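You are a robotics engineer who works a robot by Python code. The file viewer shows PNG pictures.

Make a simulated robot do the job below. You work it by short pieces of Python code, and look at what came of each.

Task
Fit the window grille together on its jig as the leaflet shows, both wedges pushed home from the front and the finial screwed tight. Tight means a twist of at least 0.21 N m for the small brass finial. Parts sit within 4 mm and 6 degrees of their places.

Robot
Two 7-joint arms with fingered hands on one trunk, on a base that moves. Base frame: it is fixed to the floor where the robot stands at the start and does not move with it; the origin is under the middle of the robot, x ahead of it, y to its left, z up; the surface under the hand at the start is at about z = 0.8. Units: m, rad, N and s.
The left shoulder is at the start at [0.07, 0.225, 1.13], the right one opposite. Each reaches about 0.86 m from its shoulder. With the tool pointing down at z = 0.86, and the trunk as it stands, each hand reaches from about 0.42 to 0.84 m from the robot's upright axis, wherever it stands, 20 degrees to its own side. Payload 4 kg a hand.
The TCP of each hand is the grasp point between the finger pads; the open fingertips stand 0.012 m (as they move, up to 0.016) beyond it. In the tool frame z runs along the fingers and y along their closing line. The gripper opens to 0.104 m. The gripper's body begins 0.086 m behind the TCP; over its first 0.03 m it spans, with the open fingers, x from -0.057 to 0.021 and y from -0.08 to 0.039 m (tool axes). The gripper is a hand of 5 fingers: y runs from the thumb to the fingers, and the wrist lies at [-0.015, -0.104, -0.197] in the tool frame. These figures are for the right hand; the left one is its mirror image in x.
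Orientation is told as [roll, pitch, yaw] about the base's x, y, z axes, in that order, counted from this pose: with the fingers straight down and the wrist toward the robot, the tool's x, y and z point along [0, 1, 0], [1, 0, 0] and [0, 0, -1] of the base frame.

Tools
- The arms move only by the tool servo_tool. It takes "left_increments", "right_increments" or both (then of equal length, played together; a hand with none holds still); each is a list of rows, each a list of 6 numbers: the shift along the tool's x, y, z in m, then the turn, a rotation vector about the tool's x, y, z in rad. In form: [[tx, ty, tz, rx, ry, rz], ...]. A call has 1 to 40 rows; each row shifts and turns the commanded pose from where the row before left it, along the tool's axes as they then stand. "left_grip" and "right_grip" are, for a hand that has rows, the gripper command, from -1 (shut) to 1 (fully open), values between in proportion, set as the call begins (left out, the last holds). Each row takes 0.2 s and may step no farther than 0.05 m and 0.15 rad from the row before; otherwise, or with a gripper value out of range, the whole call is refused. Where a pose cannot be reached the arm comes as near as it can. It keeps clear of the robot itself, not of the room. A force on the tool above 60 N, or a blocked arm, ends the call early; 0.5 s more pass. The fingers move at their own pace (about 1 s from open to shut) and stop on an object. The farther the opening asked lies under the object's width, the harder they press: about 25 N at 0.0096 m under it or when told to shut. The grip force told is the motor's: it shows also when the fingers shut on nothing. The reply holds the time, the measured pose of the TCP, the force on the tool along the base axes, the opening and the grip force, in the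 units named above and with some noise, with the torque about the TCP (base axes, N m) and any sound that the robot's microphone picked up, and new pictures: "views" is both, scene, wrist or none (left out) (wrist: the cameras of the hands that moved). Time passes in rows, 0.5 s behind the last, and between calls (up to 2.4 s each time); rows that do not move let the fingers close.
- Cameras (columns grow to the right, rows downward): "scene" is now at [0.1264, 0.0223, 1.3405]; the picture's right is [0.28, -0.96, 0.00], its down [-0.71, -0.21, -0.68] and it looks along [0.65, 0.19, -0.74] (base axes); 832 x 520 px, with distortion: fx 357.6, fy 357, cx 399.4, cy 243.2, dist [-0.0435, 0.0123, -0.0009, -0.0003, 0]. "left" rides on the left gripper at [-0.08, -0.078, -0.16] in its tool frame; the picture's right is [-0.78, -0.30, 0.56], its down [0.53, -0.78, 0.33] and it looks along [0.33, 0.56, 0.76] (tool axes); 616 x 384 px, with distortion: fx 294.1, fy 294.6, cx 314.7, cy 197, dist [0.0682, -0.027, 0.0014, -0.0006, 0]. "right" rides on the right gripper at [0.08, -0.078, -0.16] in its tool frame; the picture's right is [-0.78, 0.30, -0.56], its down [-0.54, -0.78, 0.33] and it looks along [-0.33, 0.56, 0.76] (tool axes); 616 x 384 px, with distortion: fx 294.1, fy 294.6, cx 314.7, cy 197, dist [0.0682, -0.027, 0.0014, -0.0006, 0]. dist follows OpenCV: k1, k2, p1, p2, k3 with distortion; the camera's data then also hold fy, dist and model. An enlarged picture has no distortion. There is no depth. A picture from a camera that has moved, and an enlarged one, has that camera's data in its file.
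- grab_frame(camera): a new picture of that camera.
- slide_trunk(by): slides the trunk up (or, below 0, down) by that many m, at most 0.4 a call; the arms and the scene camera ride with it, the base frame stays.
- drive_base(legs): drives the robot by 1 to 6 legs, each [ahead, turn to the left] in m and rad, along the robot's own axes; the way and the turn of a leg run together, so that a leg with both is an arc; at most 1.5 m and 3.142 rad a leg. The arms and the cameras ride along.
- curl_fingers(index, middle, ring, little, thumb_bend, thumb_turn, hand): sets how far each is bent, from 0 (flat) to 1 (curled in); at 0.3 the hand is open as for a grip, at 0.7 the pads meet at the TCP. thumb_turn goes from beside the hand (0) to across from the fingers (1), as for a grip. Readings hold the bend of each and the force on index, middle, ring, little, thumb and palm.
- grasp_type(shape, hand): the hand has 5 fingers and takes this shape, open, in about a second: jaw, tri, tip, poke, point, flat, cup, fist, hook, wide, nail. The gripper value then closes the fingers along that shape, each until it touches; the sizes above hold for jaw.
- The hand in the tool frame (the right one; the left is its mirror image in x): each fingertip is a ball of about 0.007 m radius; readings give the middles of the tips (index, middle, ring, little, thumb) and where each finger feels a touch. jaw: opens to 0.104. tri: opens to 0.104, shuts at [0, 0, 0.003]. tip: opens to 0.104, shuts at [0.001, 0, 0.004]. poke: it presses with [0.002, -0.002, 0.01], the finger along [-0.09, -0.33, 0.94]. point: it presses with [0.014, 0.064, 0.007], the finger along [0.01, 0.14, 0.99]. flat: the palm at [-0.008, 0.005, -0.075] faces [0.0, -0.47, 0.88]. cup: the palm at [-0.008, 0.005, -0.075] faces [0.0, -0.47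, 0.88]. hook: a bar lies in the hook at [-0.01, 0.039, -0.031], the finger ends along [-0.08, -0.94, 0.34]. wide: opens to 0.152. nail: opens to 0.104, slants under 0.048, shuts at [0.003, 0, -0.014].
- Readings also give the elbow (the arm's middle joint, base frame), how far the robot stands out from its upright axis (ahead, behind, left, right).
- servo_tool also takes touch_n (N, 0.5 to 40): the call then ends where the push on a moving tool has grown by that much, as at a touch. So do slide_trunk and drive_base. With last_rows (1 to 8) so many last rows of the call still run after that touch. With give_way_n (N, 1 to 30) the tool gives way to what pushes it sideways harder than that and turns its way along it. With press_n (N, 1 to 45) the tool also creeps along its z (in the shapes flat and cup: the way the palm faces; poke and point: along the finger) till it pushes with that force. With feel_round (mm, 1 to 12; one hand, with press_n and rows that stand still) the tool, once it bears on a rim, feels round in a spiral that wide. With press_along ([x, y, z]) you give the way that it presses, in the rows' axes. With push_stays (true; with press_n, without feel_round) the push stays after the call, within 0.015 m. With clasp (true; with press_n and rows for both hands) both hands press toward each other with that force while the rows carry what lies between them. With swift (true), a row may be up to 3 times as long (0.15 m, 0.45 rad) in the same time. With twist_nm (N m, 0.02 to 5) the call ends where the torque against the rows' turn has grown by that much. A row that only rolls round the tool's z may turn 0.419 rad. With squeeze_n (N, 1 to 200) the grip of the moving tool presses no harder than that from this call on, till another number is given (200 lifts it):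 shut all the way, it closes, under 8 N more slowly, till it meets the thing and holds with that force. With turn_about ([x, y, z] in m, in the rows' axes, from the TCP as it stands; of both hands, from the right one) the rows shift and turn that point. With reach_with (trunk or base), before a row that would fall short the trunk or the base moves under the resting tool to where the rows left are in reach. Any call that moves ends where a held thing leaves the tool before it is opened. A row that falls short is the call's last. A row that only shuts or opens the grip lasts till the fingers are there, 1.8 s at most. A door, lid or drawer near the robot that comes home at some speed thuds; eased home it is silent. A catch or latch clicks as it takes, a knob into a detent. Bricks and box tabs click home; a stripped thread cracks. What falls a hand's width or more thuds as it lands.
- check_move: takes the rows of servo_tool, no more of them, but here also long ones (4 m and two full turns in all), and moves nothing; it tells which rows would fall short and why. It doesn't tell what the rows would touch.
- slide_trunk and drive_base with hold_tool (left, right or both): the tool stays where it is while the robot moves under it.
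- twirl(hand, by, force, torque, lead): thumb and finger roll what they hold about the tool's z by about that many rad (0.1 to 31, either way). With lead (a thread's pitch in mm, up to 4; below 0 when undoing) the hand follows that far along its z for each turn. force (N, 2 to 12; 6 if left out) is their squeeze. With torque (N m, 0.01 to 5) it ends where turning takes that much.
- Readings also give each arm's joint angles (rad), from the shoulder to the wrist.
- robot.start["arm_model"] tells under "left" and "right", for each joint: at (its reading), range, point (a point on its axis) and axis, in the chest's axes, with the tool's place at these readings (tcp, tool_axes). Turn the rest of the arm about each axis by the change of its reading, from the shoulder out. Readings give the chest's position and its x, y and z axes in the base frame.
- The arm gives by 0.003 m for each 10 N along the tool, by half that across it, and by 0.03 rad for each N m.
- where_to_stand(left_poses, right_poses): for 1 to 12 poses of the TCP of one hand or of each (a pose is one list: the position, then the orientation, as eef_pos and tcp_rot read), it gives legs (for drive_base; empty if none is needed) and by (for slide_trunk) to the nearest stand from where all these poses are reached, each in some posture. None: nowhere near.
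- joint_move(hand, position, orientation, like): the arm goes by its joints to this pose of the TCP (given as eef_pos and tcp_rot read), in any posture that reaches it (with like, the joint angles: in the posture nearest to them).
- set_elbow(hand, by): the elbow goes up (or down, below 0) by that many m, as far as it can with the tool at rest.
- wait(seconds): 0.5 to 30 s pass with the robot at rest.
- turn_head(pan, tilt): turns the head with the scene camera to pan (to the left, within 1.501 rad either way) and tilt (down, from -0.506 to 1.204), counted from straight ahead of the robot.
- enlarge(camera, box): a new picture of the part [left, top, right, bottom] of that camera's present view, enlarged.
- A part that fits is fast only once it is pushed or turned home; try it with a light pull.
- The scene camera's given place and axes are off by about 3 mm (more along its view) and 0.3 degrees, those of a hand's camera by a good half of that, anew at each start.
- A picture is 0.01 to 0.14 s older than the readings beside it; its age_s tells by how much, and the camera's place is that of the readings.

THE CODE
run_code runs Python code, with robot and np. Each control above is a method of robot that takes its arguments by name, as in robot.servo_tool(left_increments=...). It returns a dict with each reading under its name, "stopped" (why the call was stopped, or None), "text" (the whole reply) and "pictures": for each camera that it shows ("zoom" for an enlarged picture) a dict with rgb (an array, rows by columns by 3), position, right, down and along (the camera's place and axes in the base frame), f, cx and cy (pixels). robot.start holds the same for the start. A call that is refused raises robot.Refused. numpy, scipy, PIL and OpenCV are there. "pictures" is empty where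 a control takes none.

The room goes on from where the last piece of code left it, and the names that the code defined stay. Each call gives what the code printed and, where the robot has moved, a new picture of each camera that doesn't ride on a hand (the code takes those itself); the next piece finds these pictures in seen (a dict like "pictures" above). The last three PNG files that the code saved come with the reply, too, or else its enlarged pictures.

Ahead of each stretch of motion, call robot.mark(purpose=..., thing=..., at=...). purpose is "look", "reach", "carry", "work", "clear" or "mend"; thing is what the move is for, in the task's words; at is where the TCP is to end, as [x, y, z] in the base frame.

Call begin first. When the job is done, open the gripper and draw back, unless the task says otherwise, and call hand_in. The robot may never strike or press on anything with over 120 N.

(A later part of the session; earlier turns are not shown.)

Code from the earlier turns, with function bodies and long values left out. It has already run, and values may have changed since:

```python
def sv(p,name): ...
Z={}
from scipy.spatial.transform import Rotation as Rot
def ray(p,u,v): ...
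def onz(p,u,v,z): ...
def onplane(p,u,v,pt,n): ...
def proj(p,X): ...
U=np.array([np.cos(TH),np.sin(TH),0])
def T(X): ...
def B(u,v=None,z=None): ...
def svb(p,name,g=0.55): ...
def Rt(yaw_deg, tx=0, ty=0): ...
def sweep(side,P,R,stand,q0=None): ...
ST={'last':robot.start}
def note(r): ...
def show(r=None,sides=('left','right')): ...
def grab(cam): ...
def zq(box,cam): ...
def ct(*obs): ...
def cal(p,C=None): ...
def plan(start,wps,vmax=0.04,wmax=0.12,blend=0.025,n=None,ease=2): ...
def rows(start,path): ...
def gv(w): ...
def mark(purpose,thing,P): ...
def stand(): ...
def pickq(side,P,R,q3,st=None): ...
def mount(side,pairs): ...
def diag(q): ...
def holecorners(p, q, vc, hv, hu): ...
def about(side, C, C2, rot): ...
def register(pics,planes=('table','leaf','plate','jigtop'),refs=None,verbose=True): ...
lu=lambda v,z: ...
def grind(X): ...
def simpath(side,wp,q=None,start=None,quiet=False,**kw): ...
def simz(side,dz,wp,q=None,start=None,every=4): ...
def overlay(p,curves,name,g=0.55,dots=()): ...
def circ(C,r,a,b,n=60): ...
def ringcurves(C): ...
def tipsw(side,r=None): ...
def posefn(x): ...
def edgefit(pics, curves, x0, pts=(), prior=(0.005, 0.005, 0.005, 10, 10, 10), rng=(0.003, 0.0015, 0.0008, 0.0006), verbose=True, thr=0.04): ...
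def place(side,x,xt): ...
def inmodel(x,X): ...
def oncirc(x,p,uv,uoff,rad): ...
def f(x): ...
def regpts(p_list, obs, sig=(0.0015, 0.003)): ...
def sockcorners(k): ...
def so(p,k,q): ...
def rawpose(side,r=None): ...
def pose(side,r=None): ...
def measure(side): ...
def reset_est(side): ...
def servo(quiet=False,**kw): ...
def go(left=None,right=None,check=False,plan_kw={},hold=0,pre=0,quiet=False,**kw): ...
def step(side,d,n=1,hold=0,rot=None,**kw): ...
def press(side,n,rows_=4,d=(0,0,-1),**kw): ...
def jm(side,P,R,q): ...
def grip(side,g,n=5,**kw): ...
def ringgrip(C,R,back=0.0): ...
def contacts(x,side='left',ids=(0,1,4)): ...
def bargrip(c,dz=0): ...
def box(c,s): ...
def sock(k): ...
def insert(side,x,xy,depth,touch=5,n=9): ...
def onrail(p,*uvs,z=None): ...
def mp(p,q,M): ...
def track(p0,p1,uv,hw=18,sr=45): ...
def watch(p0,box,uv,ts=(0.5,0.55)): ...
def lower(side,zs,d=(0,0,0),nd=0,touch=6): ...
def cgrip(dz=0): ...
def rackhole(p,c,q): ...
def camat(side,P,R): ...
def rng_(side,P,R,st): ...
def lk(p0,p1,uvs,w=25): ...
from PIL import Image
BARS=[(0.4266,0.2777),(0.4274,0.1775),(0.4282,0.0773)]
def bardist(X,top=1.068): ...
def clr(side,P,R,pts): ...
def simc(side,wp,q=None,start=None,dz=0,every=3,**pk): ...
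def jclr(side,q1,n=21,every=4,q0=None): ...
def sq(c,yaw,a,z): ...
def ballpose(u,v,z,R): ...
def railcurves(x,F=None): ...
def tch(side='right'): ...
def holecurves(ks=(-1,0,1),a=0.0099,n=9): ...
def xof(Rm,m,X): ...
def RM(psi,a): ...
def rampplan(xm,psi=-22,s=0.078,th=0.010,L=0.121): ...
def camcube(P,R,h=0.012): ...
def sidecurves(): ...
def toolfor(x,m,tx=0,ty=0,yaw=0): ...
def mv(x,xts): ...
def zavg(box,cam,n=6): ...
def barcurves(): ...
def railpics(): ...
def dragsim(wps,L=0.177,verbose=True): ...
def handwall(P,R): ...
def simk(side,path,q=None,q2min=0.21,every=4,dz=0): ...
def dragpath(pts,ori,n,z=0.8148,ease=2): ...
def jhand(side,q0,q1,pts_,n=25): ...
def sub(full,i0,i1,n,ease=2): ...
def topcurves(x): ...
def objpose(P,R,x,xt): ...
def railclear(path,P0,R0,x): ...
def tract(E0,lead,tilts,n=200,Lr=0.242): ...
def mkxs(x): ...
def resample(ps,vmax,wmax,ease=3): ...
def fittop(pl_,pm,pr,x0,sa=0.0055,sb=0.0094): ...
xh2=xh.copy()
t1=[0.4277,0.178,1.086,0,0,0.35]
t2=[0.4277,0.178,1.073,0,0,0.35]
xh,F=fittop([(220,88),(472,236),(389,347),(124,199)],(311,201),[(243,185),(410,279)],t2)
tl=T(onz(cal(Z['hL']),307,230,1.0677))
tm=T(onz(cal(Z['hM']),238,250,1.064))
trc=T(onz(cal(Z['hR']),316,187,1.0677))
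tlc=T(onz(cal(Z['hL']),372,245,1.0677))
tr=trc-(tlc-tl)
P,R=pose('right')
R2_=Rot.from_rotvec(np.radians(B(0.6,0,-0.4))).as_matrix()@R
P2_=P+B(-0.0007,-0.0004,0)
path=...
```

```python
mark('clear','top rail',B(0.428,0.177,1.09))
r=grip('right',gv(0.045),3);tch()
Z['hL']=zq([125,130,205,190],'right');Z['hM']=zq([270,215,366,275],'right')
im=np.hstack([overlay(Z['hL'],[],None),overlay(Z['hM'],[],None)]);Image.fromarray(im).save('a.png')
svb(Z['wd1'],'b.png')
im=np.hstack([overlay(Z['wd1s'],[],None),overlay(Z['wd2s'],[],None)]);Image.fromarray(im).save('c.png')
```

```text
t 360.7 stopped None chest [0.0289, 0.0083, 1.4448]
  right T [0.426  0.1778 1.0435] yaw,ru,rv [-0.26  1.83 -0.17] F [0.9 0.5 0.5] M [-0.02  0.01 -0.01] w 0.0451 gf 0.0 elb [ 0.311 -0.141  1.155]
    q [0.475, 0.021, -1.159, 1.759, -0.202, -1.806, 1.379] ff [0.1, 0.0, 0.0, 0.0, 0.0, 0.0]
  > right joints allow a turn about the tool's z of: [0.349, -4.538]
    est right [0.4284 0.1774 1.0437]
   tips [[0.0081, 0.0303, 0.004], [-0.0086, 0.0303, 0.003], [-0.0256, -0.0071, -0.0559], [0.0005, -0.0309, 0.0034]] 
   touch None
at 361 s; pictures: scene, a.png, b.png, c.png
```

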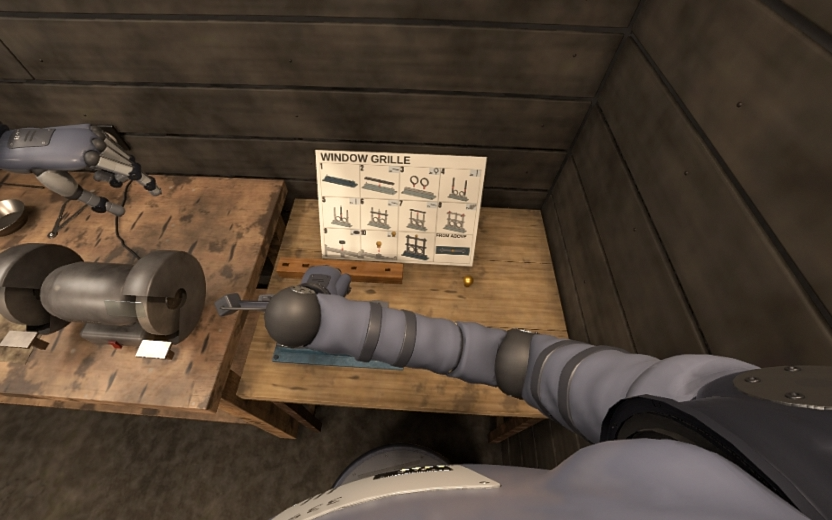

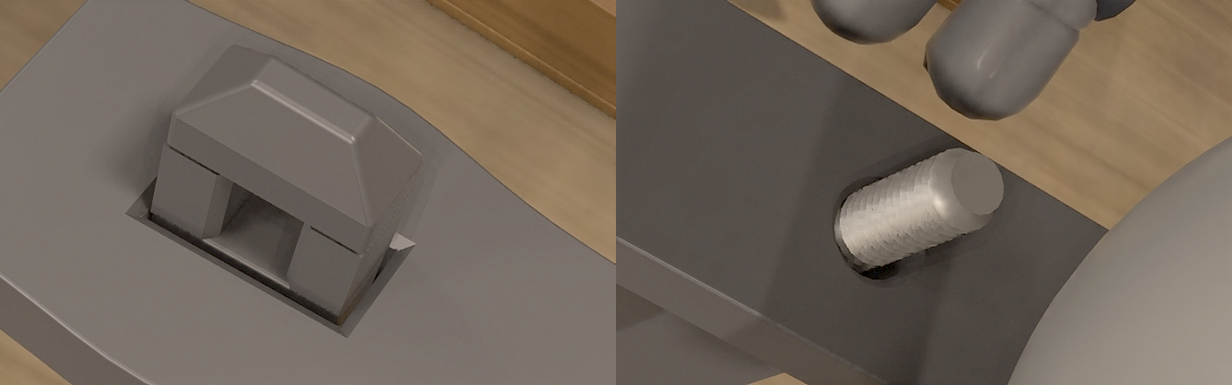

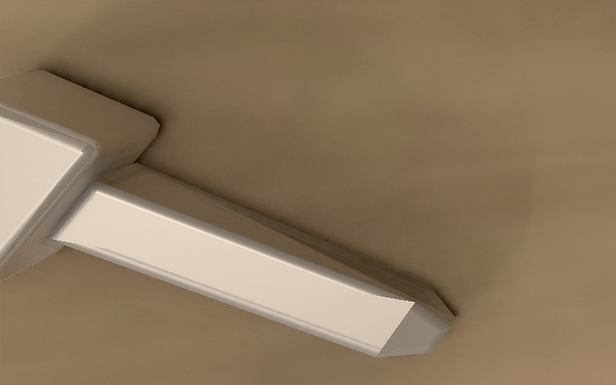

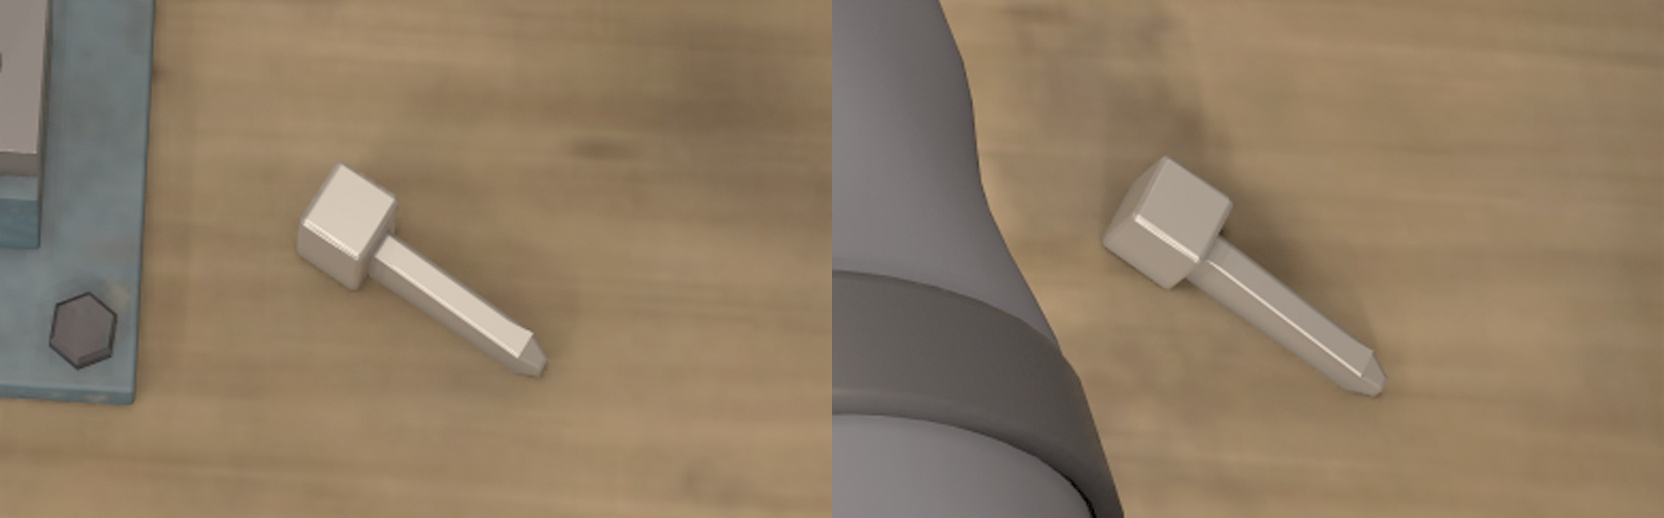

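```python
def vz(p,u,v,XY):
    o,d=ray(cal(p),u,v);o=T(o);d=T(d);t=((np.array(XY[:2])-o[:2])@d[:2])/(d[:2]@d[:2]);X=o+t*d;return round(X[2],4),round(np.linalg.norm(X[:2]-XY[:2])*1e3,2)
p=Z['wd1s'];b1=T(onz(cal(p),297,251,0.8012));b2=T(onz(cal(p),353,290,0.8012));print('head bottom',b1,b2,vz(p,300,220,b1),vz(p,357,258,b2))
p=Z['wd1'];b3=T(onz(cal(p),161,125,0.8012));print(b3,vz(p,97,150,b3))
b4=T(onz(cal(p),137,162,0.8012));print('blade root',b4,vz(p,97,183,b4))
p=Z['wd2s'];b1=T(onz(cal(p),1101-832,243,0.8012));b2=T(onz(cal(p),1167-832,290,0.8012));print('w2 head bottom',b1,b2,vz(p,1133-832,216,b1),vz(p,1198-832,262,b2))
for a_,b_,nm in [((398,201),(97,150),'head top'),((389,235),(97,183),'root far'),((376,252),(50,238),'root near'),((533,333),(415,302),'cham far'),((517,356),(379,357),'cham near'),((547,360),(455,317),'tip far')]:
    print(nm,ct((Z['wd1s'],*a_),(Z['wd1'],*b_)))
# tenon slot, with the front face of the tenon as reference plane
p=Z['hL'];c=[T(onz(cal(p),u,v,1.046)) for u,v in[(126,212),(347,338),(416,244)]];print(np.round(c,4))
tip=T(onz(cal(p),314,99,1.0677));print('tip',tip)
for nm,(u,v) in dict(sl_tl=(218,175),sl_tr=(311,228),sl_bl=(203,237),sl_br=(289,287),cap_l=(167,145),cap_r=(360,254),sh_l=(174,115),sh_r=(371,226)).items():
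    print(nm,T(onplane(cal(p),u,v,B(tip[0]-0.004,0,0),U)).round(4))
```

```text
head bottom [ 0.4158 -0.0023  0.8012] [ 0.41   -0.0119  0.8012] (np.float64(0.8173), np.float64(0.1)) (np.float64(0.818), np.float64(0.12))
[ 0.4201 -0.0183  0.8012] (np.float64(0.8176), np.float64(0.07))
blade root [ 0.417  -0.017   0.8012] (np.float64(0.8116), np.float64(0.32))
w2 head bottom [ 0.3841 -0.2747  0.8012] [ 0.3775 -0.2841  0.8012] (np.float64(0.8175), np.float64(0.06)) (np.float64(0.8172), np.float64(0.31))
head top (array([ 0.42  , -0.0182,  0.8171]), array([0.02, 0.02]))
root far (array([ 0.4165, -0.017 ,  0.8107]), array([0.14, 0.14]))
root near (array([ 0.4128, -0.015 ,  0.813 ]), array([0.03, 0.03]))
cham far (array([ 0.4027, -0.0412,  0.8086]), array([0.07, 0.07]))
cham near (array([ 0.3985, -0.0388,  0.8092]), array([0.29, 0.29]))
tip far (array([ 0.3999, -0.044 ,  0.8038]), array([0.17, 0.17]))
[[0.4208 0.2877 1.046 ]
 [0.4208 0.2688 1.046 ]
 [0.4316 0.2689 1.046 ]]
tip [0.4264 0.2785 1.0677]
sl_tl [0.4224 0.2822 1.0568]
sl_tr [0.4224 0.2747 1.057 ]
sl_bl [0.4224 0.2822 1.0457]
sl_br [0.4224 0.2748 1.0456]
cap_l [0.4224 0.2863 1.0569]
cap_r [0.4224 0.2707 1.0574]
sh_l [0.4224 0.2862 1.0618]
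sh_r [0.4224 0.2707 1.0625]
at 361 s; pictures: none, as the robot has not moved
```

```python
def best(P,R,lab,dz=0,k=3,q0s=([0.5,0.2,-0.5,1.5,-0.3,-1.2,1.2],[0.8,0.5,-1.2,1.8,1.2,-1.2,0.0])):
    st_=list(stand());st_[3]+=dz;o=[]
    for q0 in q0s: o+=sweep('right',P,R,st_,q0=q0)
    o=[x for x in o if x[2][1]>-0.285];o.sort(key=lambda x:x[1][2]);print(lab,len(o))
    for m,q,e_ in o[::max(1,len(o)//k)]: print('    m%.2f'%m,q.round(2),e_.round(3))
    return o
best(B(0.4177,-0.0108,0.815),Rt(-30,0,0),'pick1',k=5)
best(B(0.3865,-0.283,0.815),Rt(-33,0,0),'pick2',k=5)
for v in (0.0773,0.278):
    for tx in (0,):
        best(B(0.385,v,1.06),Rt(90,tx,0),'ins %.2f tx%d'%(v,tx),k=7)
```

```text
pick1 58
    m0.02 [ 1.05  0.03 -2.54  1.41  0.69 -1.28  2.94] [ 0.426 -0.117  1.265]
    m0.39 [ 0.79  0.26 -2.08  1.41  0.35 -1.46  2.62] [ 0.394 -0.199  1.211]
    m0.49 [ 0.43  0.34 -1.51  1.41 -0.05 -1.52  2.24] [ 0.313 -0.247  1.156]
    m0.56 [ 0.11  0.25 -1.02  1.41 -0.41 -1.44  1.91] [ 0.222 -0.245  1.124]
    m0.42 [-0.13  0.02 -0.59  1.41 -0.73 -1.26  1.61] [ 0.135 -0.199  1.115]
    m0.08 [-0.26 -0.32 -0.15  1.41 -1.05 -0.95  1.34] [ 0.072 -0.111  1.138]
pick2 18
    m0.52 [-0.57  0.11  0.13  1.69 -0.46 -0.75  1.13] [ 0.019 -0.279  1.158]
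    m0.43 [-0.55  0.03  0.21  1.69 -0.44 -0.71  1.01] [ 0.015 -0.254  1.154]
    m0.31 [-0.52 -0.09  0.33  1.69 -0.4  -0.65  0.81] [ 0.013 -0.214  1.15 ]
    m0.24 [-0.49 -0.16  0.41  1.69 -0.36 -0.62  0.68] [ 0.015 -0.19   1.148]
    m0.13 [-0.44 -0.27  0.53  1.69 -0.3  -0.58  0.47] [ 0.023 -0.155  1.147]
    m0.08 [-0.4  -0.32  0.6   1.69 -0.25 -0.56  0.35] [ 0.031 -0.135  1.147]
ins 0.08 tx0 39
    m0.00 [ 1.8   0.32 -2.56  2.12 -0.02 -0.35  1.69] [ 0.486 -0.198  1.502]
    m0.08 [ 1.75  0.4  -2.48  2.12  0.2  -0.36  1.4 ] [ 0.488 -0.221  1.483]
    m0.17 [ 1.68  0.47 -2.39  2.12  0.4  -0.39  1.13] [ 0.487 -0.244  1.462]
    m0.30 [ 1.58  0.55 -2.27  2.12  0.59 -0.45  0.86] [ 0.483 -0.269  1.434]
    m0.39 [ 0.16  0.34 -0.6   2.12  0.72 -1.45 -0.46] [ 0.254 -0.274  1.137]
    m0.39 [ 0.05  0.15 -0.43  2.12  0.61 -1.59 -0.64] [ 0.205 -0.226  1.119]
    m0.29 [-0.03 -0.05 -0.29  2.12  0.48 -1.71 -0.83] [ 0.164 -0.172  1.115]
    m0.14 [-0.08 -0.26 -0.16  2.12  0.33 -1.81 -1.05] [ 0.131 -0.112  1.127]
ins 0.28 tx0 74
    m0.00 [ 1.87 -0.34 -2.56  1.58 -0.21 -0.14  2.47] [0.413 0.005 1.518]
    m0.07 [ 1.82 -0.28 -2.5   1.58  0.27 -0.15  1.9 ] [ 0.427 -0.01   1.507]
    m0.16 [ 1.75 -0.2  -2.4   1.58  0.73 -0.2   1.33] [ 0.443 -0.031  1.488]
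    m0.36 [ 1.57 -0.04 -2.17  1.58  1.02 -0.4   0.78] [ 0.467 -0.074  1.433]
    m0.50 [ 1.23  0.1  -1.78  1.58  0.98 -0.74  0.4 ] [ 0.462 -0.122  1.332]
    m0.50 [ 0.86  0.1  -1.34  1.58  0.81 -1.05  0.08] [ 0.407 -0.136  1.233]
    m0.38 [ 0.58 -0.02 -1.01  1.58  0.61 -1.26 -0.19] [ 0.335 -0.119  1.175]
    m0.11 [ 0.29 -0.29 -0.64  1.58  0.31 -1.44 -0.56] [ 0.232 -0.065  1.15 ]
at 361 s; pictures: none, as the robot has not moved
```

```python
def bardist(X,top=1.068):
    t=T(X)
    d1=np.sqrt(max(abs(t[0]-0.4277)-0.017,0)**2+max(abs(t[1]-0.178)-0.121,0)**2+max(t[2]-1.046,0)**2)
    d2=min(np.sqrt(max(abs(t[0]-u)-0.004,0)**2+max(abs(t[1]-v)-0.008,0)**2+max(0,t[2]-top)**2) for u,v in BARS)
    return min(d1,d2)
WH=0.0164
xw1=np.array([0.4177,-0.0108,0.8012,0,0,-120.4])   # origin: middle of the head's bottom; model +x along the blade
def wedgecurves(x):
    F=posefn(x);h=0.006;w=0.0063;b=0.0027
    o=[F(np.array([[i*h,j*w,z] for i,j in[(1,1),(1,-1),(-1,-1),(-1,1),(1,1)]])) for z in (0,WH)]
    for j in(-1,1): o.append(F(np.array([[h,j*b,0.0108],[h+0.028,j*b,0.0077],[h+0.032,j*0.0012,0.003],[h+0.032,j*0.0012,0],[h+0.028,j*b,0],[h,j*b,0]])))
    return o
def wedgetool(x,ty,zc=0.0105):
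    R=Rt(x[5]+90,0,ty);return posefn(x)([0,0,zc])-R@np.array([0,-0.001,0.0035]),R
Pg,Rg=wedgetool(xw1,8);print(T(Pg))
reset_est('right');P,R=pose('right')
wa=[(P+[0,0,0.045],R),(B(0.40,0.15,1.095),Rt(-3,-3,2)),(B(0.385,0.03,1.06),Rt(-12,-3,8)),(B(0.395,-0.025,0.95),Rt(-26,0,10)),(Pg+B(-0.005,-0.005,0.05),Rg)]
pl=plan((P,R),wa,vmax=0.035,blend=0.012);q1=simk('right',pl,every=1)
TK=np.array([[0.008,0.03,0.012],[-0.009,0.03,0.012],[0,-0.031,0.012],[0.02,0.05,-0.04],[-0.05,0.04,-0.05],[0.022,0.045,-0.07],[0.02,-0.06,-0.06]])
print('hand-grille',np.round([min(bardist(p+r_@k) for k in TK) for p,r_ in pl],3))
best(*wedgetool(np.array([0.3865,-0.283,0.8012,0,0,-123]),-22),'pick2',k=6);
```

```text
[ 0.4183 -0.0117  0.8152]
   [0.426 0.178 1.054] cam 0.158 wrist 0.046 fore 0.122 wall 0.156 m 0.17 j6 elb [ 0.31 -0.14  1.16] [ 0.49  0.01 -1.15]
   [0.425 0.177 1.075] cam 0.177 wrist 0.066 fore 0.127 wall 0.161 m 0.12 j6 elb [ 0.32 -0.13  1.16] [ 0.51  0.   -1.14]
   [0.413 0.163 1.091] cam 0.197 wrist 0.087 fore 0.138 wall 0.157 m 0.03 j6 elb [ 0.31 -0.14  1.16] [ 0.5   0.02 -1.16]
   [0.399 0.137 1.091] cam 0.204 wrist 0.094 fore 0.152 wall 0.135 m -0.01 j6 elb [ 0.31 -0.16  1.15] [ 0.45  0.07 -1.19]
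   [0.395 0.107 1.082] cam 0.197 wrist 0.084 fore 0.167 wall 0.102 m -0.00 j6 elb [ 0.3  -0.19  1.14] [ 0.39  0.16 -1.19]
   [0.391 0.076 1.073] cam 0.192 wrist 0.078 fore 0.182 wall 0.068 m 0.03 j6 elb [ 0.29 -0.23  1.14] [ 0.34  0.25 -1.18]
   [0.387 0.045 1.064] cam 0.190 wrist 0.081 fore 0.195 wall 0.032 m 0.06 j6 elb [ 0.28 -0.26  1.14] [ 0.27  0.35 -1.17]
   [0.386 0.023 1.045] cam 0.171 wrist 0.079 fore 0.194 wall 0.005 m 0.13 j6 elb [ 0.26 -0.29  1.15] [ 0.21  0.42 -1.16]
   [0.389 0.008 1.016] cam 0.143 wrist 0.068 fore 0.176 wall -0.011 m 0.20 j6 elb [ 0.25 -0.31  1.15] [ 0.16  0.46 -1.14]
   [ 0.392 -0.006  0.988] cam 0.117 wrist 0.063 fore 0.159 wall -0.023 m 0.27 j6 elb [ 0.24 -0.32  1.15] [ 0.12  0.49 -1.12]
   [ 0.394 -0.02   0.959] cam 0.091 wrist 0.067 fore 0.142 wall -0.032 m 0.34 j6 elb [ 0.23 -0.33  1.15] [ 0.08  0.51 -1.09]
   [ 0.4   -0.023  0.928] cam 0.065 wrist 0.065 fore 0.121 wall -0.026 m 0.40 j6 elb [ 0.23 -0.32  1.15] [ 0.07  0.49 -1.09]
   [ 0.407 -0.02   0.897] cam 0.039 wrist 0.058 fore 0.098 wall -0.013 m 0.46 j6 elb [ 0.23 -0.31  1.14] [ 0.08  0.44 -1.09]
   [ 0.411 -0.018  0.876] cam 0.024 wrist 0.053 fore 0.086 wall -0.002 m 0.50 j6 elb [ 0.23 -0.3   1.14] [ 0.09  0.41 -1.09]
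   [ 0.413 -0.017  0.865] cam 0.020 wrist 0.051 fore 0.081 wall 0.003 m 0.52 j6 elb [ 0.23 -0.29  1.14] [ 0.09  0.39 -1.09]
 min cam,wrist,fore,wall,margin,handwall [ 0.02   0.046  0.081 -0.032 -0.011  0.279] n 15 q [ 0.09  0.39 -1.09  1.69 -0.39 -1.49  2.01]
hand-grille [0.011 0.02  0.017 0.029 0.01  0.002 0.012 0.032 0.049 0.065 0.076 0.074 0.064 0.058 0.055]
pick2 16
    m0.52 [-0.4   0.12 -0.04  1.6  -0.7  -1.16  1.1 ] [ 0.066 -0.265  1.136]
    m0.45 [-0.4   0.04  0.04  1.6  -0.74 -1.11  1.03] [ 0.059 -0.242  1.134]
    m0.37 [-0.39 -0.03  0.12  1.6  -0.79 -1.05  0.96] [ 0.054 -0.218  1.133]
    m0.29 [-0.38 -0.11  0.2   1.6  -0.83 -0.99  0.89] [ 0.051 -0.194  1.133]
    m0.22 [-0.36 -0.19  0.29  1.6  -0.86 -0.93  0.83] [ 0.051 -0.17   1.134]
    m0.14 [-0.34 -0.26  0.37  1.6  -0.9  -0.87  0.76] [ 0.053 -0.147  1.136]
    m0.07 [-0.31 -0.33  0.46  1.6  -0.92 -0.8   0.69] [ 0.058 -0.124  1.139]
    m0.01 [-0.27 -0.39  0.55  1.6  -0.95 -0.74  0.63] [ 0.065 -0.103  1.143]
at 361 s; pictures: none, as the robot has not moved
```

```python
wa=[(P+[0,0,0.047],Rt(0,-4,2)),(B(0.385,0.165,1.09),Rt(-2,-10,2)),(B(0.36,0.12,1.06),Rt(-8,-10,3))]
pl=plan((P,R),wa,vmax=0.03,blend=0.008);q1=simk('right',pl,every=2)
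print('hand-grille',np.round([min(bardist(p+r_@k) for k in TK) for p,r_ in pl],3))
TK2=np.array([[0,0.065,0.012],[0,-0.065,0.012],[0.02,0.06,-0.04],[-0.05,0.04,-0.05],[0.022,0.05,-0.07],[0.02,-0.065,-0.06]])
Pa=Pg+B(-0.008,-0.008,0.05)
for q3 in (-0.7,-0.85):
    m,qa,e_=pickq('right',Pa,Rg,q3);print(m,qa.round(2),e_);jclr('right',qa,q0=q1,every=2);jhand('right',q1,qa,TK);jhand('right',q1,qa,TK2)
```

```text
[0.426 0.178 1.053] cam 0.157 wrist 0.045 fore 0.122 wall 0.155 m 0.18 j6 elb [ 0.31 -0.14  1.16] [ 0.48  0.02 -1.16]
   [0.414 0.174 1.09 ] cam 0.195 wrist 0.084 fore 0.136 wall 0.161 m 0.06 j6 elb [ 0.31 -0.13  1.16] [ 0.51  0.   -1.21]
   [0.373 0.143 1.075] cam 0.209 wrist 0.100 fore 0.153 wall 0.140 m -0.05 j6 elb [ 0.3  -0.15  1.15] [ 0.46  0.06 -1.38]
   [0.36 0.12 1.06] cam 0.203 wrist 0.094 fore 0.163 wall 0.121 m -0.06 j6 elb [ 0.29 -0.17  1.14] [ 0.41  0.11 -1.41]
 min cam,wrist,fore,wall,margin,handwall [ 0.157  0.045  0.122  0.121 -0.063  0.434] n 7 q [ 0.41  0.11 -1.41  2.   -0.44 -2.07  1.6 ]
hand-grille [0.011 0.02  0.019 0.015 0.023 0.019 0.02 ]
0.5948347649810519 [-0.19  0.19 -0.69  1.7  -0.63 -1.32  1.7 ] [ 0.1314 -0.2575  1.1214]
   [0.36 0.12 1.06] cam 0.203 wrist 0.094 fore 0.163 wall 0.121 z [ 0.18  0.03 -0.98]
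   [0.369 0.12  1.046] cam 0.185 wrist 0.077 fore 0.162 wall 0.113 z [ 0.15  0.06 -0.99]
   [0.378 0.118 1.03 ] cam 0.166 wrist 0.059 fore 0.158 wall 0.105 z [ 0.14  0.08 -0.99]
   [0.387 0.111 1.013] cam 0.145 wrist 0.041 fore 0.152 wall 0.097 z [ 0.12  0.11 -0.99]
   [0.395 0.102 0.994] cam 0.123 wrist 0.024 fore 0.142 wall 0.089 z [ 0.11  0.12 -0.99]
   [0.402 0.089 0.975] cam 0.101 wrist 0.006 fore 0.129 wall 0.081 z [ 0.1   0.13 -0.99]
   [0.408 0.073 0.954] cam 0.080 wrist -0.006 fore 0.112 wall 0.072 z [ 0.09  0.14 -0.99]
   [0.412 0.054 0.932] cam 0.064 wrist -0.004 fore 0.096 wall 0.063 z [ 0.09  0.14 -0.99]
   [0.414 0.032 0.91 ] cam 0.045 wrist 0.010 fore 0.083 wall 0.055 z [ 0.08  0.14 -0.99]
   [0.414 0.007 0.887] cam 0.028 wrist 0.031 fore 0.079 wall 0.046 z [ 0.08  0.13 -0.99]
   [ 0.41  -0.022  0.865] cam 0.022 wrist 0.057 fore 0.085 wall 0.037 z [ 0.07  0.12 -0.99]
 min [ 0.022 -0.007  0.079  0.037]
hand: bars, leaflet, wall [0.    0.246 0.282]
hand: bars, leaflet, wall [0.    0.222 0.282]
0.6004609400170049 [-0.08  0.3  -0.86  1.7  -0.53 -1.41  1.84] [ 0.1728 -0.2794  1.1253]
   [0.36 0.12 1.06] cam 0.203 wrist 0.094 fore 0.163 wall 0.121 z [ 0.18  0.03 -0.98]
   [0.368 0.116 1.043] cam 0.183 wrist 0.076 fore 0.162 wall 0.111 z [ 0.16  0.05 -0.99]
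   [0.377 0.11  1.025] cam 0.162 wrist 0.057 fore 0.157 wall 0.100 z [ 0.14  0.06 -0.99]
   [0.385 0.102 1.007] cam 0.140 wrist 0.040 fore 0.150 wall 0.090 z [ 0.12  0.08 -0.99]
   [0.392 0.091 0.987] cam 0.119 wrist 0.023 fore 0.141 wall 0.079 z [ 0.11  0.09 -0.99]
   [0.398 0.078 0.967] cam 0.098 wrist 0.008 fore 0.128 wall 0.069 z [ 0.1   0.1  -0.99]
   [0.403 0.063 0.947] cam 0.080 wrist 0.000 fore 0.113 wall 0.058 z [ 0.09  0.11 -0.99]
   [0.407 0.045 0.926] cam 0.063 wrist 0.005 fore 0.097 wall 0.047 z [ 0.09  0.12 -0.99]
   [0.41  0.025 0.905] cam 0.044 wrist 0.017 fore 0.086 wall 0.036 z [ 0.08  0.12 -0.99]
   [0.411 0.003 0.885] cam 0.030 wrist 0.035 fore 0.082 wall 0.026 z [ 0.08  0.12 -0.99]
   [ 0.41  -0.022  0.865] cam 0.022 wrist 0.057 fore 0.086 wall 0.015 z [ 0.07  0.12 -0.99]
 min [0.022 0.    0.082 0.015]
hand: bars, leaflet, wall [0.    0.246 0.282]
hand: bars, leaflet, wall [0.    0.222 0.282]
at 361 s; pictures: none, as the robot has not moved
```

```python
for end,R_ in [((0.43,0.06,1.095),Rt(-10,6,0)),((0.425,0.01,1.085),Rt(-15,6,0))]:
    wa=[(P+[0,0,0.05],Rt(0,3,2)),(B(0.43,0.15,1.10),Rt(-3,6,0)),(B(*end),R_)]
    pl=plan((P,R),wa,vmax=0.03,blend=0.008);q1=simk('right',pl,every=0)
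    print('hand-grille',np.round([min(bardist(p+r_@k) for k in TK) for p,r_ in pl],3))
    for Pa in (Pg+B(-0.008,-0.012,0.05),Pg+B(-0.008,-0.04,0.08)):
        m,qa,e_=pickq('right',Pa,Rg,-0.65);print('  ',T(Pa),qa.round(2),e_);jclr('right',qa,q0=q1,every=0);jhand('right',q1,qa,TK);jhand('right',q1,qa,TK2)
```

```text
min cam,wrist,fore,wall,margin,handwall [ 0.157  0.045  0.121  0.085 -0.081  0.374] n 8 q [ 0.41  0.21 -0.95  2.12 -0.08 -2.09  1.32]
hand-grille [0.011 0.016 0.028 0.037 0.035 0.028 0.03  0.031]
   [ 0.4103 -0.0237  0.8652] [-0.19  0.2  -0.68  1.7  -0.63 -1.32  1.7 ] [ 0.131  -0.2611  1.1221]
 min [0.016 0.006 0.069 0.033]
hand: bars, leaflet, wall [0.    0.239 0.278]
hand: bars, leaflet, wall [0.012 0.214 0.278]
   [ 0.4103 -0.0517  0.8952] [-0.21  0.31 -0.69  1.86 -0.56 -1.39  1.68] [ 0.1351 -0.296   1.1309]
 min [ 0.033  0.027  0.095 -0.002]
hand: bars, leaflet, wall [0.002 0.252 0.25 ]
hand: bars, leaflet, wall [0.021 0.228 0.25 ]
 min cam,wrist,fore,wall,margin,handwall [ 0.156  0.044  0.121  0.041 -0.082  0.322] n 10 q [ 0.32  0.33 -0.9   2.23 -0.09 -2.09  1.37]
hand-grille [0.011 0.016 0.027 0.036 0.036 0.025 0.026 0.034 0.046 0.052]
   [ 0.4103 -0.0237  0.8652] [-0.19  0.2  -0.68  1.7  -0.63 -1.32  1.7 ] [ 0.131  -0.2611  1.1221]
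 min [0.016 0.028 0.074 0.033]
hand: bars, leaflet, wall [0.014 0.24  0.278]
hand: bars, leaflet, wall [0.016 0.215 0.278]
   [ 0.4103 -0.0517  0.8952] [-0.21  0.31 -0.69  1.86 -0.56 -1.39  1.68] [ 0.1351 -0.296   1.1309]
 min [ 0.034  0.048  0.101 -0.002]
hand: bars, leaflet, wall [0.033 0.253 0.25 ]
hand: bars, leaflet, wall [0.034 0.229 0.25 ]
at 361 s; pictures: none, as the robot has not moved
```

```python
wa=[(P+[0,0,0.05],Rt(0,0,4)),(B(0.445,0.155,1.10),Rt(-3,0,8))]
pl=plan((P,R),wa,vmax=0.03,blend=0.008);q1=simk('right',pl,every=0)
print('hand-grille',np.round([min(bardist(p+r_@k) for k in TK) for p,r_ in pl],3))
for pa,R_,q3 in [((0.46,-0.06,0.92),Rt(-25,0,10),-0.45),((0.45,-0.05,0.90),Rt(-28,0,10),-0.5),((0.47,-0.07,0.95),Rt(-25,0,10),-0.4),((0.44,-0.08,0.92),Rt(-28,0,10),-0.4)]:
    Pa=B(*pa);m,qa,e_=pickq('right',Pa,R_,q3);print(pa,qa.round(2),e_);jclr('right',qa,q0=q1,every=0);jhand('right',q1,qa,TK2)
    pl2=plan((Pa,R_),[(Pg+B(0,-0.008,0.04),Rg),(Pg,Rg)],vmax=0.02);simk('right',pl2,q=qa,every=0)
```

```text
min cam,wrist,fore,wall,margin,handwall [0.157 0.044 0.122 0.134 0.108 0.458] n 5 q [ 0.49  0.08 -1.05  1.95 -0.15 -1.87  1.36]
hand-grille [0.011 0.016 0.028 0.024 0.025]
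(0.46, -0.06, 0.92) [-0.24  0.23 -0.45  1.9  -0.48 -1.24  1.37] [ 0.1221 -0.2767  1.1267]
 min [0.036 0.004 0.088 0.018]
hand: bars, leaflet, wall [0.    0.194 0.239]
 min cam,wrist,fore,wall,margin,handwall [0.007 0.045 0.074 0.022 0.611 0.244] n 9 q [-0.06  0.21 -0.81  1.47 -0.59 -1.25  1.88]
(0.45, -0.05, 0.9) [-0.25  0.17 -0.46  1.83 -0.56 -1.22  1.44] [ 0.113  -0.2596  1.124 ]
 min [ 0.017 -0.007  0.075  0.035]
hand: bars, leaflet, wall [0.    0.194 0.249]
 min cam,wrist,fore,wall,margin,handwall [0.006 0.045 0.073 0.027 0.61  0.254] n 8 q [-0.06  0.21 -0.81  1.47 -0.59 -1.25  1.88]
(0.47, -0.07, 0.95) [-0.25  0.2  -0.37  1.99 -0.44 -1.28  1.25] [ 0.1166 -0.2695  1.1256]
 min [0.063 0.019 0.107 0.025]
hand: bars, leaflet, wall [0.    0.199 0.229]
 min cam,wrist,fore,wall,margin,handwall [0.008 0.045 0.074 0.023 0.537 0.234] n 10 q [-0.06  0.21 -0.81  1.47 -0.59 -1.25  1.88]
(0.44, -0.08, 0.92) [-0.34  0.2  -0.39  1.96 -0.53 -1.22  1.37] [ 0.0907 -0.2777  1.1323]
 min [0.048 0.004 0.098 0.017]
hand: bars, leaflet, wall [0.003 0.21  0.219]
 min cam,wrist,fore,wall,margin,handwall [0.012 0.045 0.074 0.017 0.578 0.226] n 9 q [-0.06  0.21 -0.81  1.47 -0.59 -1.25  1.88]
at 361 s; pictures: none, as the robot has not moved
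```

```python
import io,contextlib
def quiet(f,*a,**k):
    b=io.StringIO()
    with contextlib.redirect_stdout(b): r_=f(*a,**k)
    return r_,b.getvalue()
Pg,Rg=wedgetool(xw1,14)
for end,R_ in [((0.47,0.02,1.07),Rt(-15,0,10)),((0.46,-0.01,1.06),Rt(-20,0,8)),((0.46,-0.01,1.05),Rt(-30,0,8)),((0.45,0.0,1.075),Rt(-20,0,14))]:
    wa=[(P+[0,0,0.05],Rt(0,0,4)),(B(0.45,0.14,1.10),Rt(-4,0,8)),(B(*end),R_)]
    pl=plan((P,R),wa,vmax=0.03,blend=0.008);q1=simk('right',pl,every=0)
    print('hand-grille',np.round(min(min(bardist(p+r_@k) for k in TK) for p,r_ in pl[1:]),3))
    Pa=Pg+B(0,-0.012,0.05)
    m,qa,e_=pickq('right',Pa,Rg,-0.6);print('  ',T(Pa),qa.round(2),e_);jclr('right',qa,q0=q1,every=0);jhand('right',q1,qa,TK2)
simk('right',plan((Pa,Rg),[(Pg,Rg)],vmax=0.02),q=qa,every=0)
```

```text
min cam,wrist,fore,wall,margin,handwall [0.157 0.044 0.122 0.011 0.105 0.321] n 10 q [ 0.29  0.42 -0.89  2.18 -0.14 -1.8   1.48]
hand-grille 0.003
   [ 0.4181 -0.024   0.8651] [-0.23  0.22 -0.64  1.72 -0.65 -1.19  1.76] [ 0.1197 -0.27    1.1253]
 min [0.02  0.035 0.079 0.011]
hand: bars, leaflet, wall [0.011 0.201 0.272]
 min cam,wrist,fore,wall,margin,handwall [ 0.153  0.044  0.122 -0.005  0.105  0.293] n 11 q [ 0.24  0.46 -0.88  2.21 -0.17 -1.85  1.53]
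hand-grille 0.002
   [ 0.4181 -0.024   0.8651] [-0.23  0.22 -0.64  1.72 -0.65 -1.19  1.76] [ 0.1197 -0.27    1.1253]
 min [ 0.02   0.045  0.083 -0.005]
hand: bars, leaflet, wall [0.027 0.203 0.272]
 min cam,wrist,fore,wall,margin,handwall [0.141 0.045 0.122 0.017 0.075 0.294] n 11 q [ 0.23  0.38 -0.88  2.14 -0.26 -1.93  1.63]
hand-grille 0.0
   [ 0.4181 -0.024   0.8651] [-0.23  0.22 -0.64  1.72 -0.65 -1.19  1.76] [ 0.1197 -0.27    1.1253]
 min [0.019 0.041 0.08  0.017]
hand: bars, leaflet, wall [0.022 0.205 0.272]
 min cam,wrist,fore,wall,margin,handwall [ 0.158  0.045  0.122 -0.011  0.105  0.296] n 10 q [ 0.2   0.47 -0.88  2.28 -0.2  -1.8   1.58]
hand-grille 0.007
   [ 0.4181 -0.024   0.8651] [-0.23  0.22 -0.64  1.72 -0.65 -1.19  1.76] [ 0.1197 -0.27    1.1253]
 min [ 0.021  0.046  0.086 -0.011]
hand: bars, leaflet, wall [0.022 0.205 0.272]
 min cam,wrist,fore,wall,margin,handwall [0.025 0.055 0.091 0.028 0.611 0.275] n 5 q [-0.14  0.21 -0.74  1.49 -0.67 -1.12  1.93]
at 361 s; pictures: none, as the robot has not moved
```

```python
wa=[(P+[0,0,0.052],Rt(0,0,4)),(B(0.46,0.14,1.105),Rt(-6,0,7)),(B(0.488,0.06,1.09),Rt(-20,0,7)),(B(0.485,0.01,1.05),Rt(-30,0,6))]
pl=plan((P,R),wa,vmax=0.03,blend=0.008);q1=simk('right',pl,every=0)
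hg=min(min(bardist(p+r_@k) for k in TK) for p,r_ in pl[1:]);print('hand-grille',hg)
jclr('right',qa,q0=q1,every=0);jhand('right',q1,qa,TK2)
if hg>0.012:
    mark('reach','wedge',Pg)
    r=go(right=wa,plan_kw=dict(vmax=0.03,blend=0.008))
    jclr('right',qa,every=2);jhand('right',np.array(r['right_joint angles']),qa,TK2)
    Z['a']=grab('right');svb(Z['a'],'a.png')
```

```text
min cam,wrist,fore,wall,margin,handwall [0.141 0.045 0.122 0.046 0.054 0.316] n 11 q [ 0.31  0.31 -0.87  2.03 -0.24 -1.94  1.58]
hand-grille 0.017288608356132214
 min [0.013 0.031 0.07  0.025]
hand: bars, leaflet, wall [0.009 0.199 0.272]
t 363.4 stopped None chest [0.0297, 0.0073, 1.4462]
  right T [0.4862 0.0098 1.0509] yaw,ru,rv [-29.77   5.9   -0.06] F [0.5 1.  0.5] M [-0.03  0.01  0.  ] w 0.0451 gf 0.0 elb [ 0.287 -0.25   1.146]
    q [0.309, 0.311, -0.869, 2.023, -0.236, -1.937, 1.581] ff [0.0, 0.0, 0.0, 0.0, 0.1, 0.0]
  > right joints allow a turn about the tool's z of: [0.349, -5.236]
    est right [0.4856 0.01   1.0502]
   [0.486 0.008 1.051] cam 0.142 wrist 0.069 fore 0.142 wall 0.045 z [ 0.05  0.09 -0.99]
   [0.487 0.009 1.033] cam 0.125 wrist 0.058 fore 0.128 wall 0.043 z [ 0.07  0.11 -0.99]
   [0.486 0.008 1.015] cam 0.108 wrist 0.048 fore 0.112 wall 0.041 z [ 0.08  0.13 -0.99]
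   [0.484 0.007 0.997] cam 0.090 wrist 0.040 fore 0.098 wall 0.039 z [ 0.09  0.15 -0.98]
   [0.48  0.004 0.978] cam 0.072 wrist 0.034 fore 0.086 wall 0.037 z [ 0.1   0.16 -0.98]
   [0.475 0.    0.959] cam 0.054 wrist 0.033 fore 0.078 wall 0.035 z [ 0.11  0.17 -0.98]
   [ 0.467 -0.004  0.94 ] cam 0.035 wrist 0.033 fore 0.074 wall 0.032 z [ 0.12  0.18 -0.98]
   [ 0.458 -0.009  0.922] cam 0.020 wrist 0.039 fore 0.071 wall 0.030 z [ 0.13  0.19 -0.97]
   [ 0.447 -0.015  0.903] cam 0.013 wrist 0.047 fore 0.075 wall 0.028 z [ 0.13  0.2  -0.97]
   [ 0.434 -0.021  0.885] cam 0.016 wrist 0.058 fore 0.084 wall 0.026 z [ 0.13  0.2  -0.97]
   [ 0.418 -0.027  0.866] cam 0.025 wrist 0.069 fore 0.099 wall 0.023 z [ 0.12  0.21 -0.97]
 min [0.013 0.032 0.071 0.023]
hand: bars, leaflet, wall [0.01  0.199 0.271]
at 363 s; pictures: scene, a.png
```

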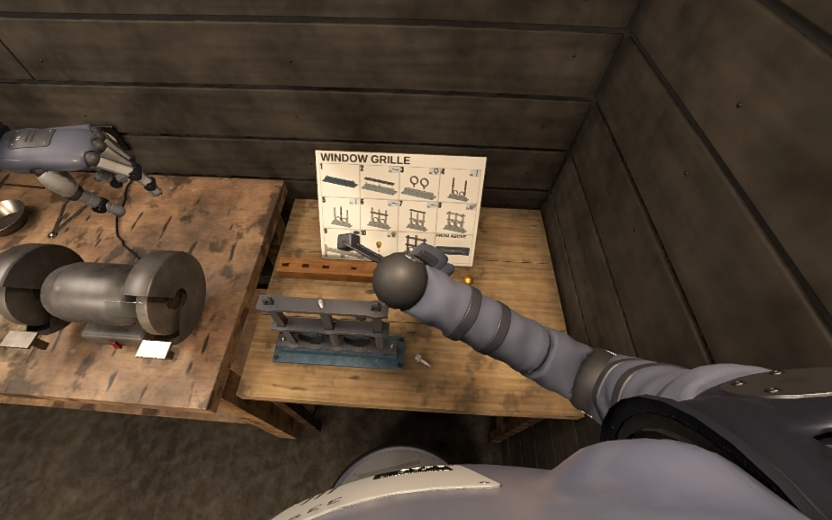

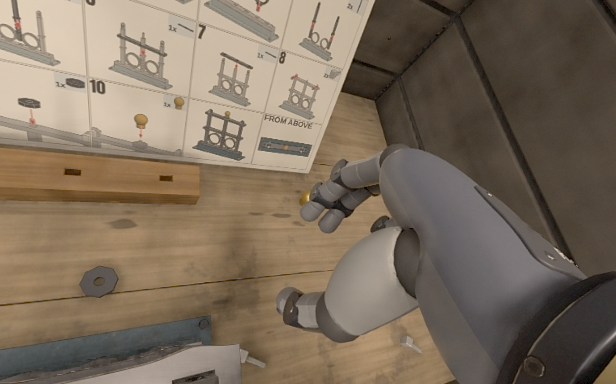

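```python
Z['lf8']=zq([268,55,348,125],'right');Z['lfT']=zq([250,125,320,168],'right');Z['lf9']=zq([0,75,190,160],'right');Z['lfF']=zq([185,100,260,165],'right')
im=np.hstack([overlay(Z['lf8'],[],None,g=1),overlay(Z['lfF'],[],None,g=1)]);Image.fromarray(im).save('a.png');sv(Z['lfT'],'b.png');sv(Z['lf9'],'c.png')
Z['w2']=zq([74,266,124,298],'right');Z['wd2']=zq([390,328,438,358],'right')
```

```text
at 363 s; pictures: a.png, b.png, c.png
```

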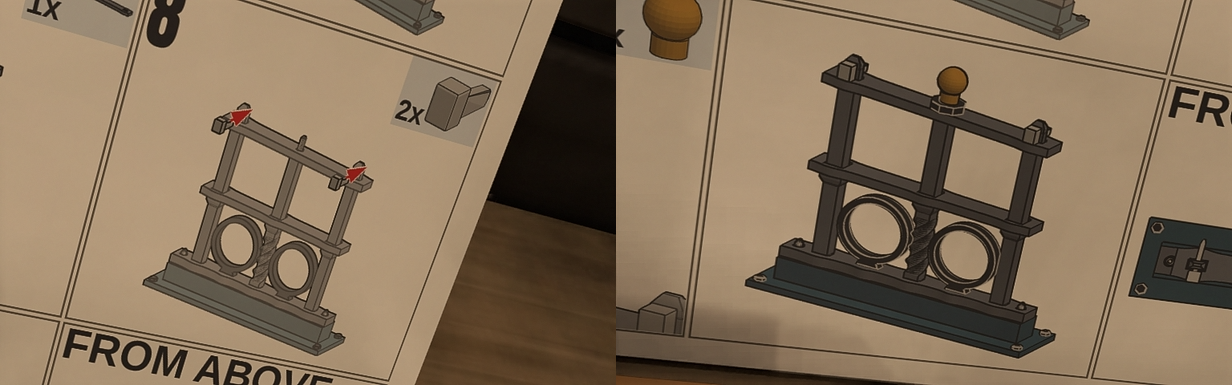

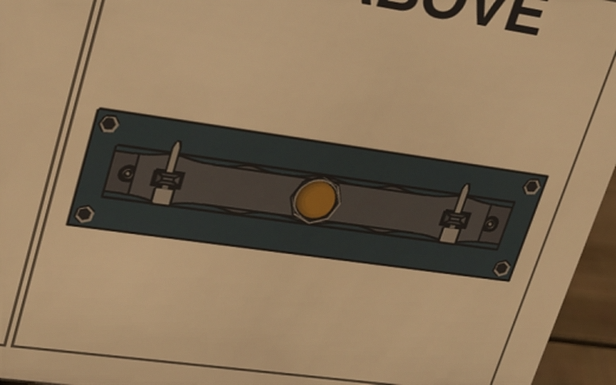

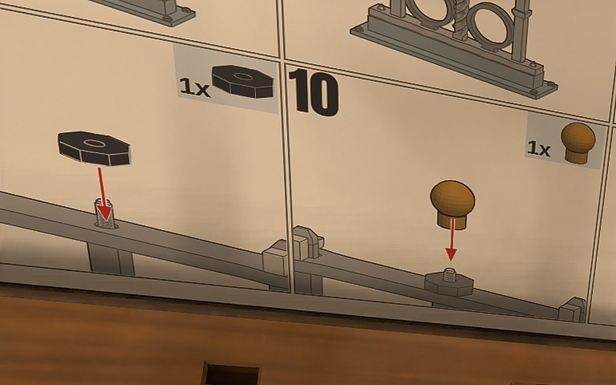

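```python
Pg,Rg=wedgetool(xw1,14,zc=0.0115)
Pa=Pg+B(0,-0.022,0.055)
m,qa,e_=pickq('right',Pa,Rg,-0.52);print(qa.round(2),e_);jclr('right',qa,every=0);jhand('right',np.array(ST['last']['right_joint angles']),qa,TK)
mark('reach','wedge',Pg)
r=jm('right',Pa,Rg,qa)
r=note(robot.grasp_type(shape='tip',hand='right'));show(r,['right'])
Z['a']=grab('right');pc=cal(Z['a']);uv=proj(pc,posefn(xw1)([0.012,0,0.008]));print(uv)
Z['wa']=zq([uv[0]-48,uv[1]-30,uv[0]+48,uv[1]+30],'right');overlay(Z['wa'],wedgecurves(xw1),'a.png');svb(Z['a'],'b.png')
```

```text
[-0.29  0.18 -0.55  1.75 -0.67 -1.14  1.68] [ 0.1003 -0.2656  1.1286]
 min [0.017 0.035 0.076 0.029]
hand: bars, leaflet, wall [0.014 0.224 0.262]
t 365.1 stopped None chest [0.0288, 0.0087, 1.4445]
  right T [ 0.4173 -0.0334  0.8706] yaw,ru,rv [-30.51  14.04   0.18] F [-0.8  0.9  1. ] M [-0.    0.02  0.05] w 0.0451 gf 0.0 elb [ 0.111 -0.272  1.126]
    q [-0.267, 0.216, -0.597, 1.758, -0.641, -1.175, 1.71] ff [0.0, 0.0, 0.0, 0.1, 0.0, 0.0]
t 366.0 stopped None chest [0.0283, 0.0087, 1.4446]
  right T [ 0.4174 -0.0333  0.8706] yaw,ru,rv [-30.48  13.92   0.06] F [-0.5  0.7  0.6] M [-0.01  0.01  0.  ] w 0.0982 gf 0.1 elb [ 0.109 -0.272  1.127]
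    q [-0.265, 0.216, -0.597, 1.756, -0.642, -1.175, 1.71] ff [0.1, 0.1, 0.0, 0.0, 0.0, 0.0]
[269.2595 285.0796]
at 366 s; pictures: scene, a.png, b.png
```

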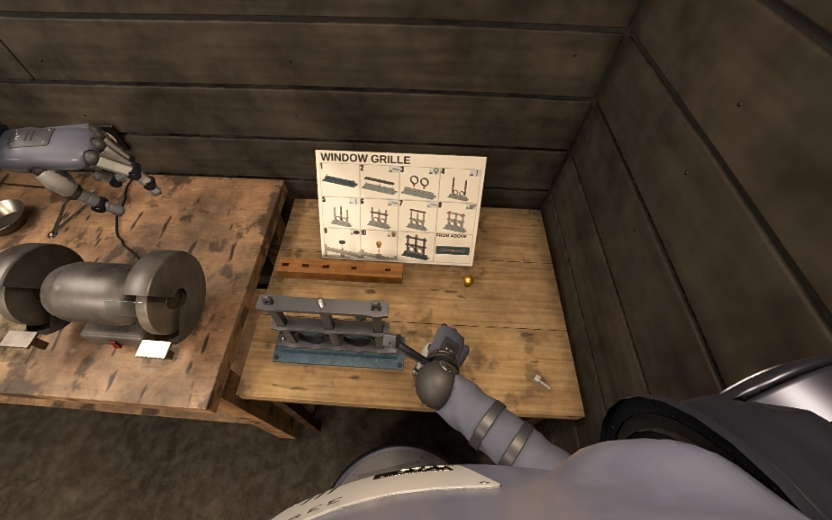

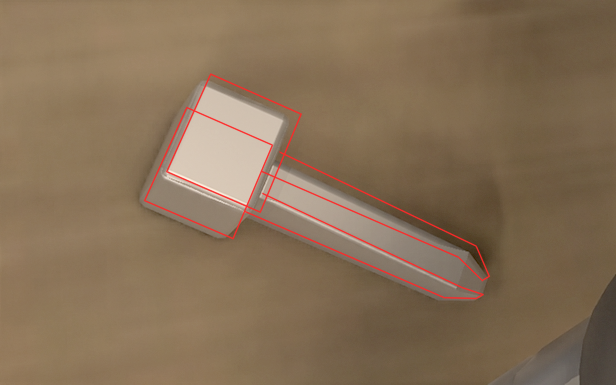

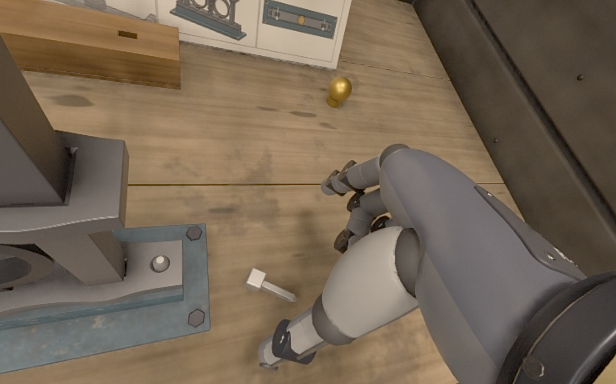

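```python
d_=T(onz(cal(Z['wa']),229,141,0.8176))-T(posefn(xw1)([0,0,WH]));print(d_)
xw1[:2]+=0.7*d_[:2]
Pg,Rg=wedgetool(xw1,14,zc=0.0115)
wp=[(Pg+[0,0,0.022],Rg),(Pg,Rg)];simk('right',plan(pose('right'),wp),every=0)
r=go(right=wp,plan_kw=dict(vmax=0.014,blend=0.006,ease=3),right_grip=gv(0.024),squeeze_n=12);tch()
Z['wa']=zq([270,215,382,305],'right');overlay(Z['wa'],wedgecurves(xw1),'a.png',dots=[(X,0.0063) for X in tipsw('right')[[0,4]]])
print(inmodel(xw1,tipsw('right')[[0,4]]))
```

```text
[0.0002 0.0006 0.    ]
 min cam,wrist,fore,wall,margin,handwall [0.024 0.054 0.091 0.026 0.611 0.27 ] n 4 q [-0.14  0.21 -0.74  1.49 -0.66 -1.12  1.92]
t 368.1 stopped None chest [0.0284, 0.0088, 1.445]
  right T [ 0.419  -0.013   0.8165] yaw,ru,rv [-30.48  14.04   0.06] F [ 0.2  0.3 -0.2] M [0.01 0.03 0.02] w 0.0238 gf 0.0 elb [ 0.148 -0.261  1.12 ]
    q [-0.136, 0.211, -0.74, 1.494, -0.66, -1.121, 1.922] ff [0.1, 0.0, 0.0, 0.1, 0.0, 0.1]
  > right joints allow a turn about the tool's z of: [0.873, -6.283]
    est right [ 0.4189 -0.0124  0.8161]
   tips [[0.0005, 0.0191, 0.0048], [-0.0086, -0.0033, -0.0472], [-0.0256, -0.0071, -0.0559], [-0.0003, -0.019, 0.0037]] 
   touch None
[[ 0.0001  0.0215  0.0107]
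 [ 0.0011 -0.0166  0.0117]]
at 368 s; pictures: scene, a.png
```

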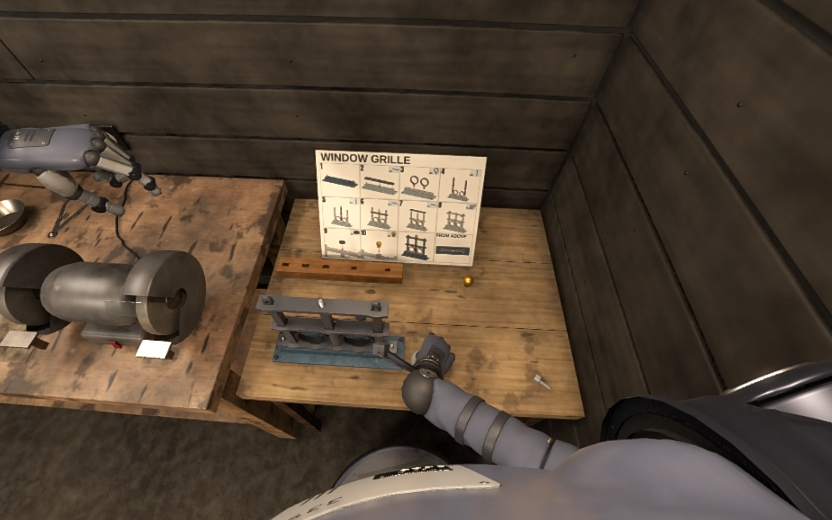

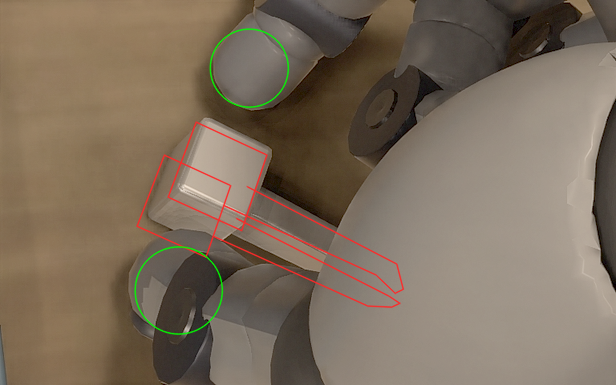

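```python
r=grip('right',-1,5,squeeze_n=12);tch()
Z['wb']=zq([270,215,382,305],'right');overlay(Z['wb'],wedgecurves(xw1),'a.png',dots=[(X,0.0063) for X in tipsw('right')[[0,4]]])
print(contacts(xw1,'right',(0,4)))
```

```text
t 370.3 stopped None chest [0.0285, 0.0087, 1.445]
  right T [ 0.4191 -0.0131  0.8166] yaw,ru,rv [-30.48  13.92   0.06] F [ 0.1 -0.1  0.2] M [-0.03  0.01  0.02] w 0.0088 gf 12.5 elb [ 0.148 -0.261  1.12 ]
    q [-0.136, 0.211, -0.74, 1.494, -0.66, -1.121, 1.922] ff [10.6, 0.0, 0.1, 0.0, 10.5, 0.1]
  > right joints allow a turn about the tool's z of: [0.873, -6.283]
    est right [ 0.4189 -0.0124  0.8161]
   tips [[0.0009, 0.01, 0.0045], [-0.009, -0.0025, -0.0561], [-0.0249, -0.0065, -0.0647], [0.0006, -0.012, 0.0018]] 
   touch [[0.0004, 0.0066, 0.0037], None, None, None, [0.0003, -0.0068, 0.0035]]
[[-0.0001  0.0085  0.0114]
 [ 0.0001 -0.0049  0.0116]]
at 370 s; pictures: scene, a.png
```

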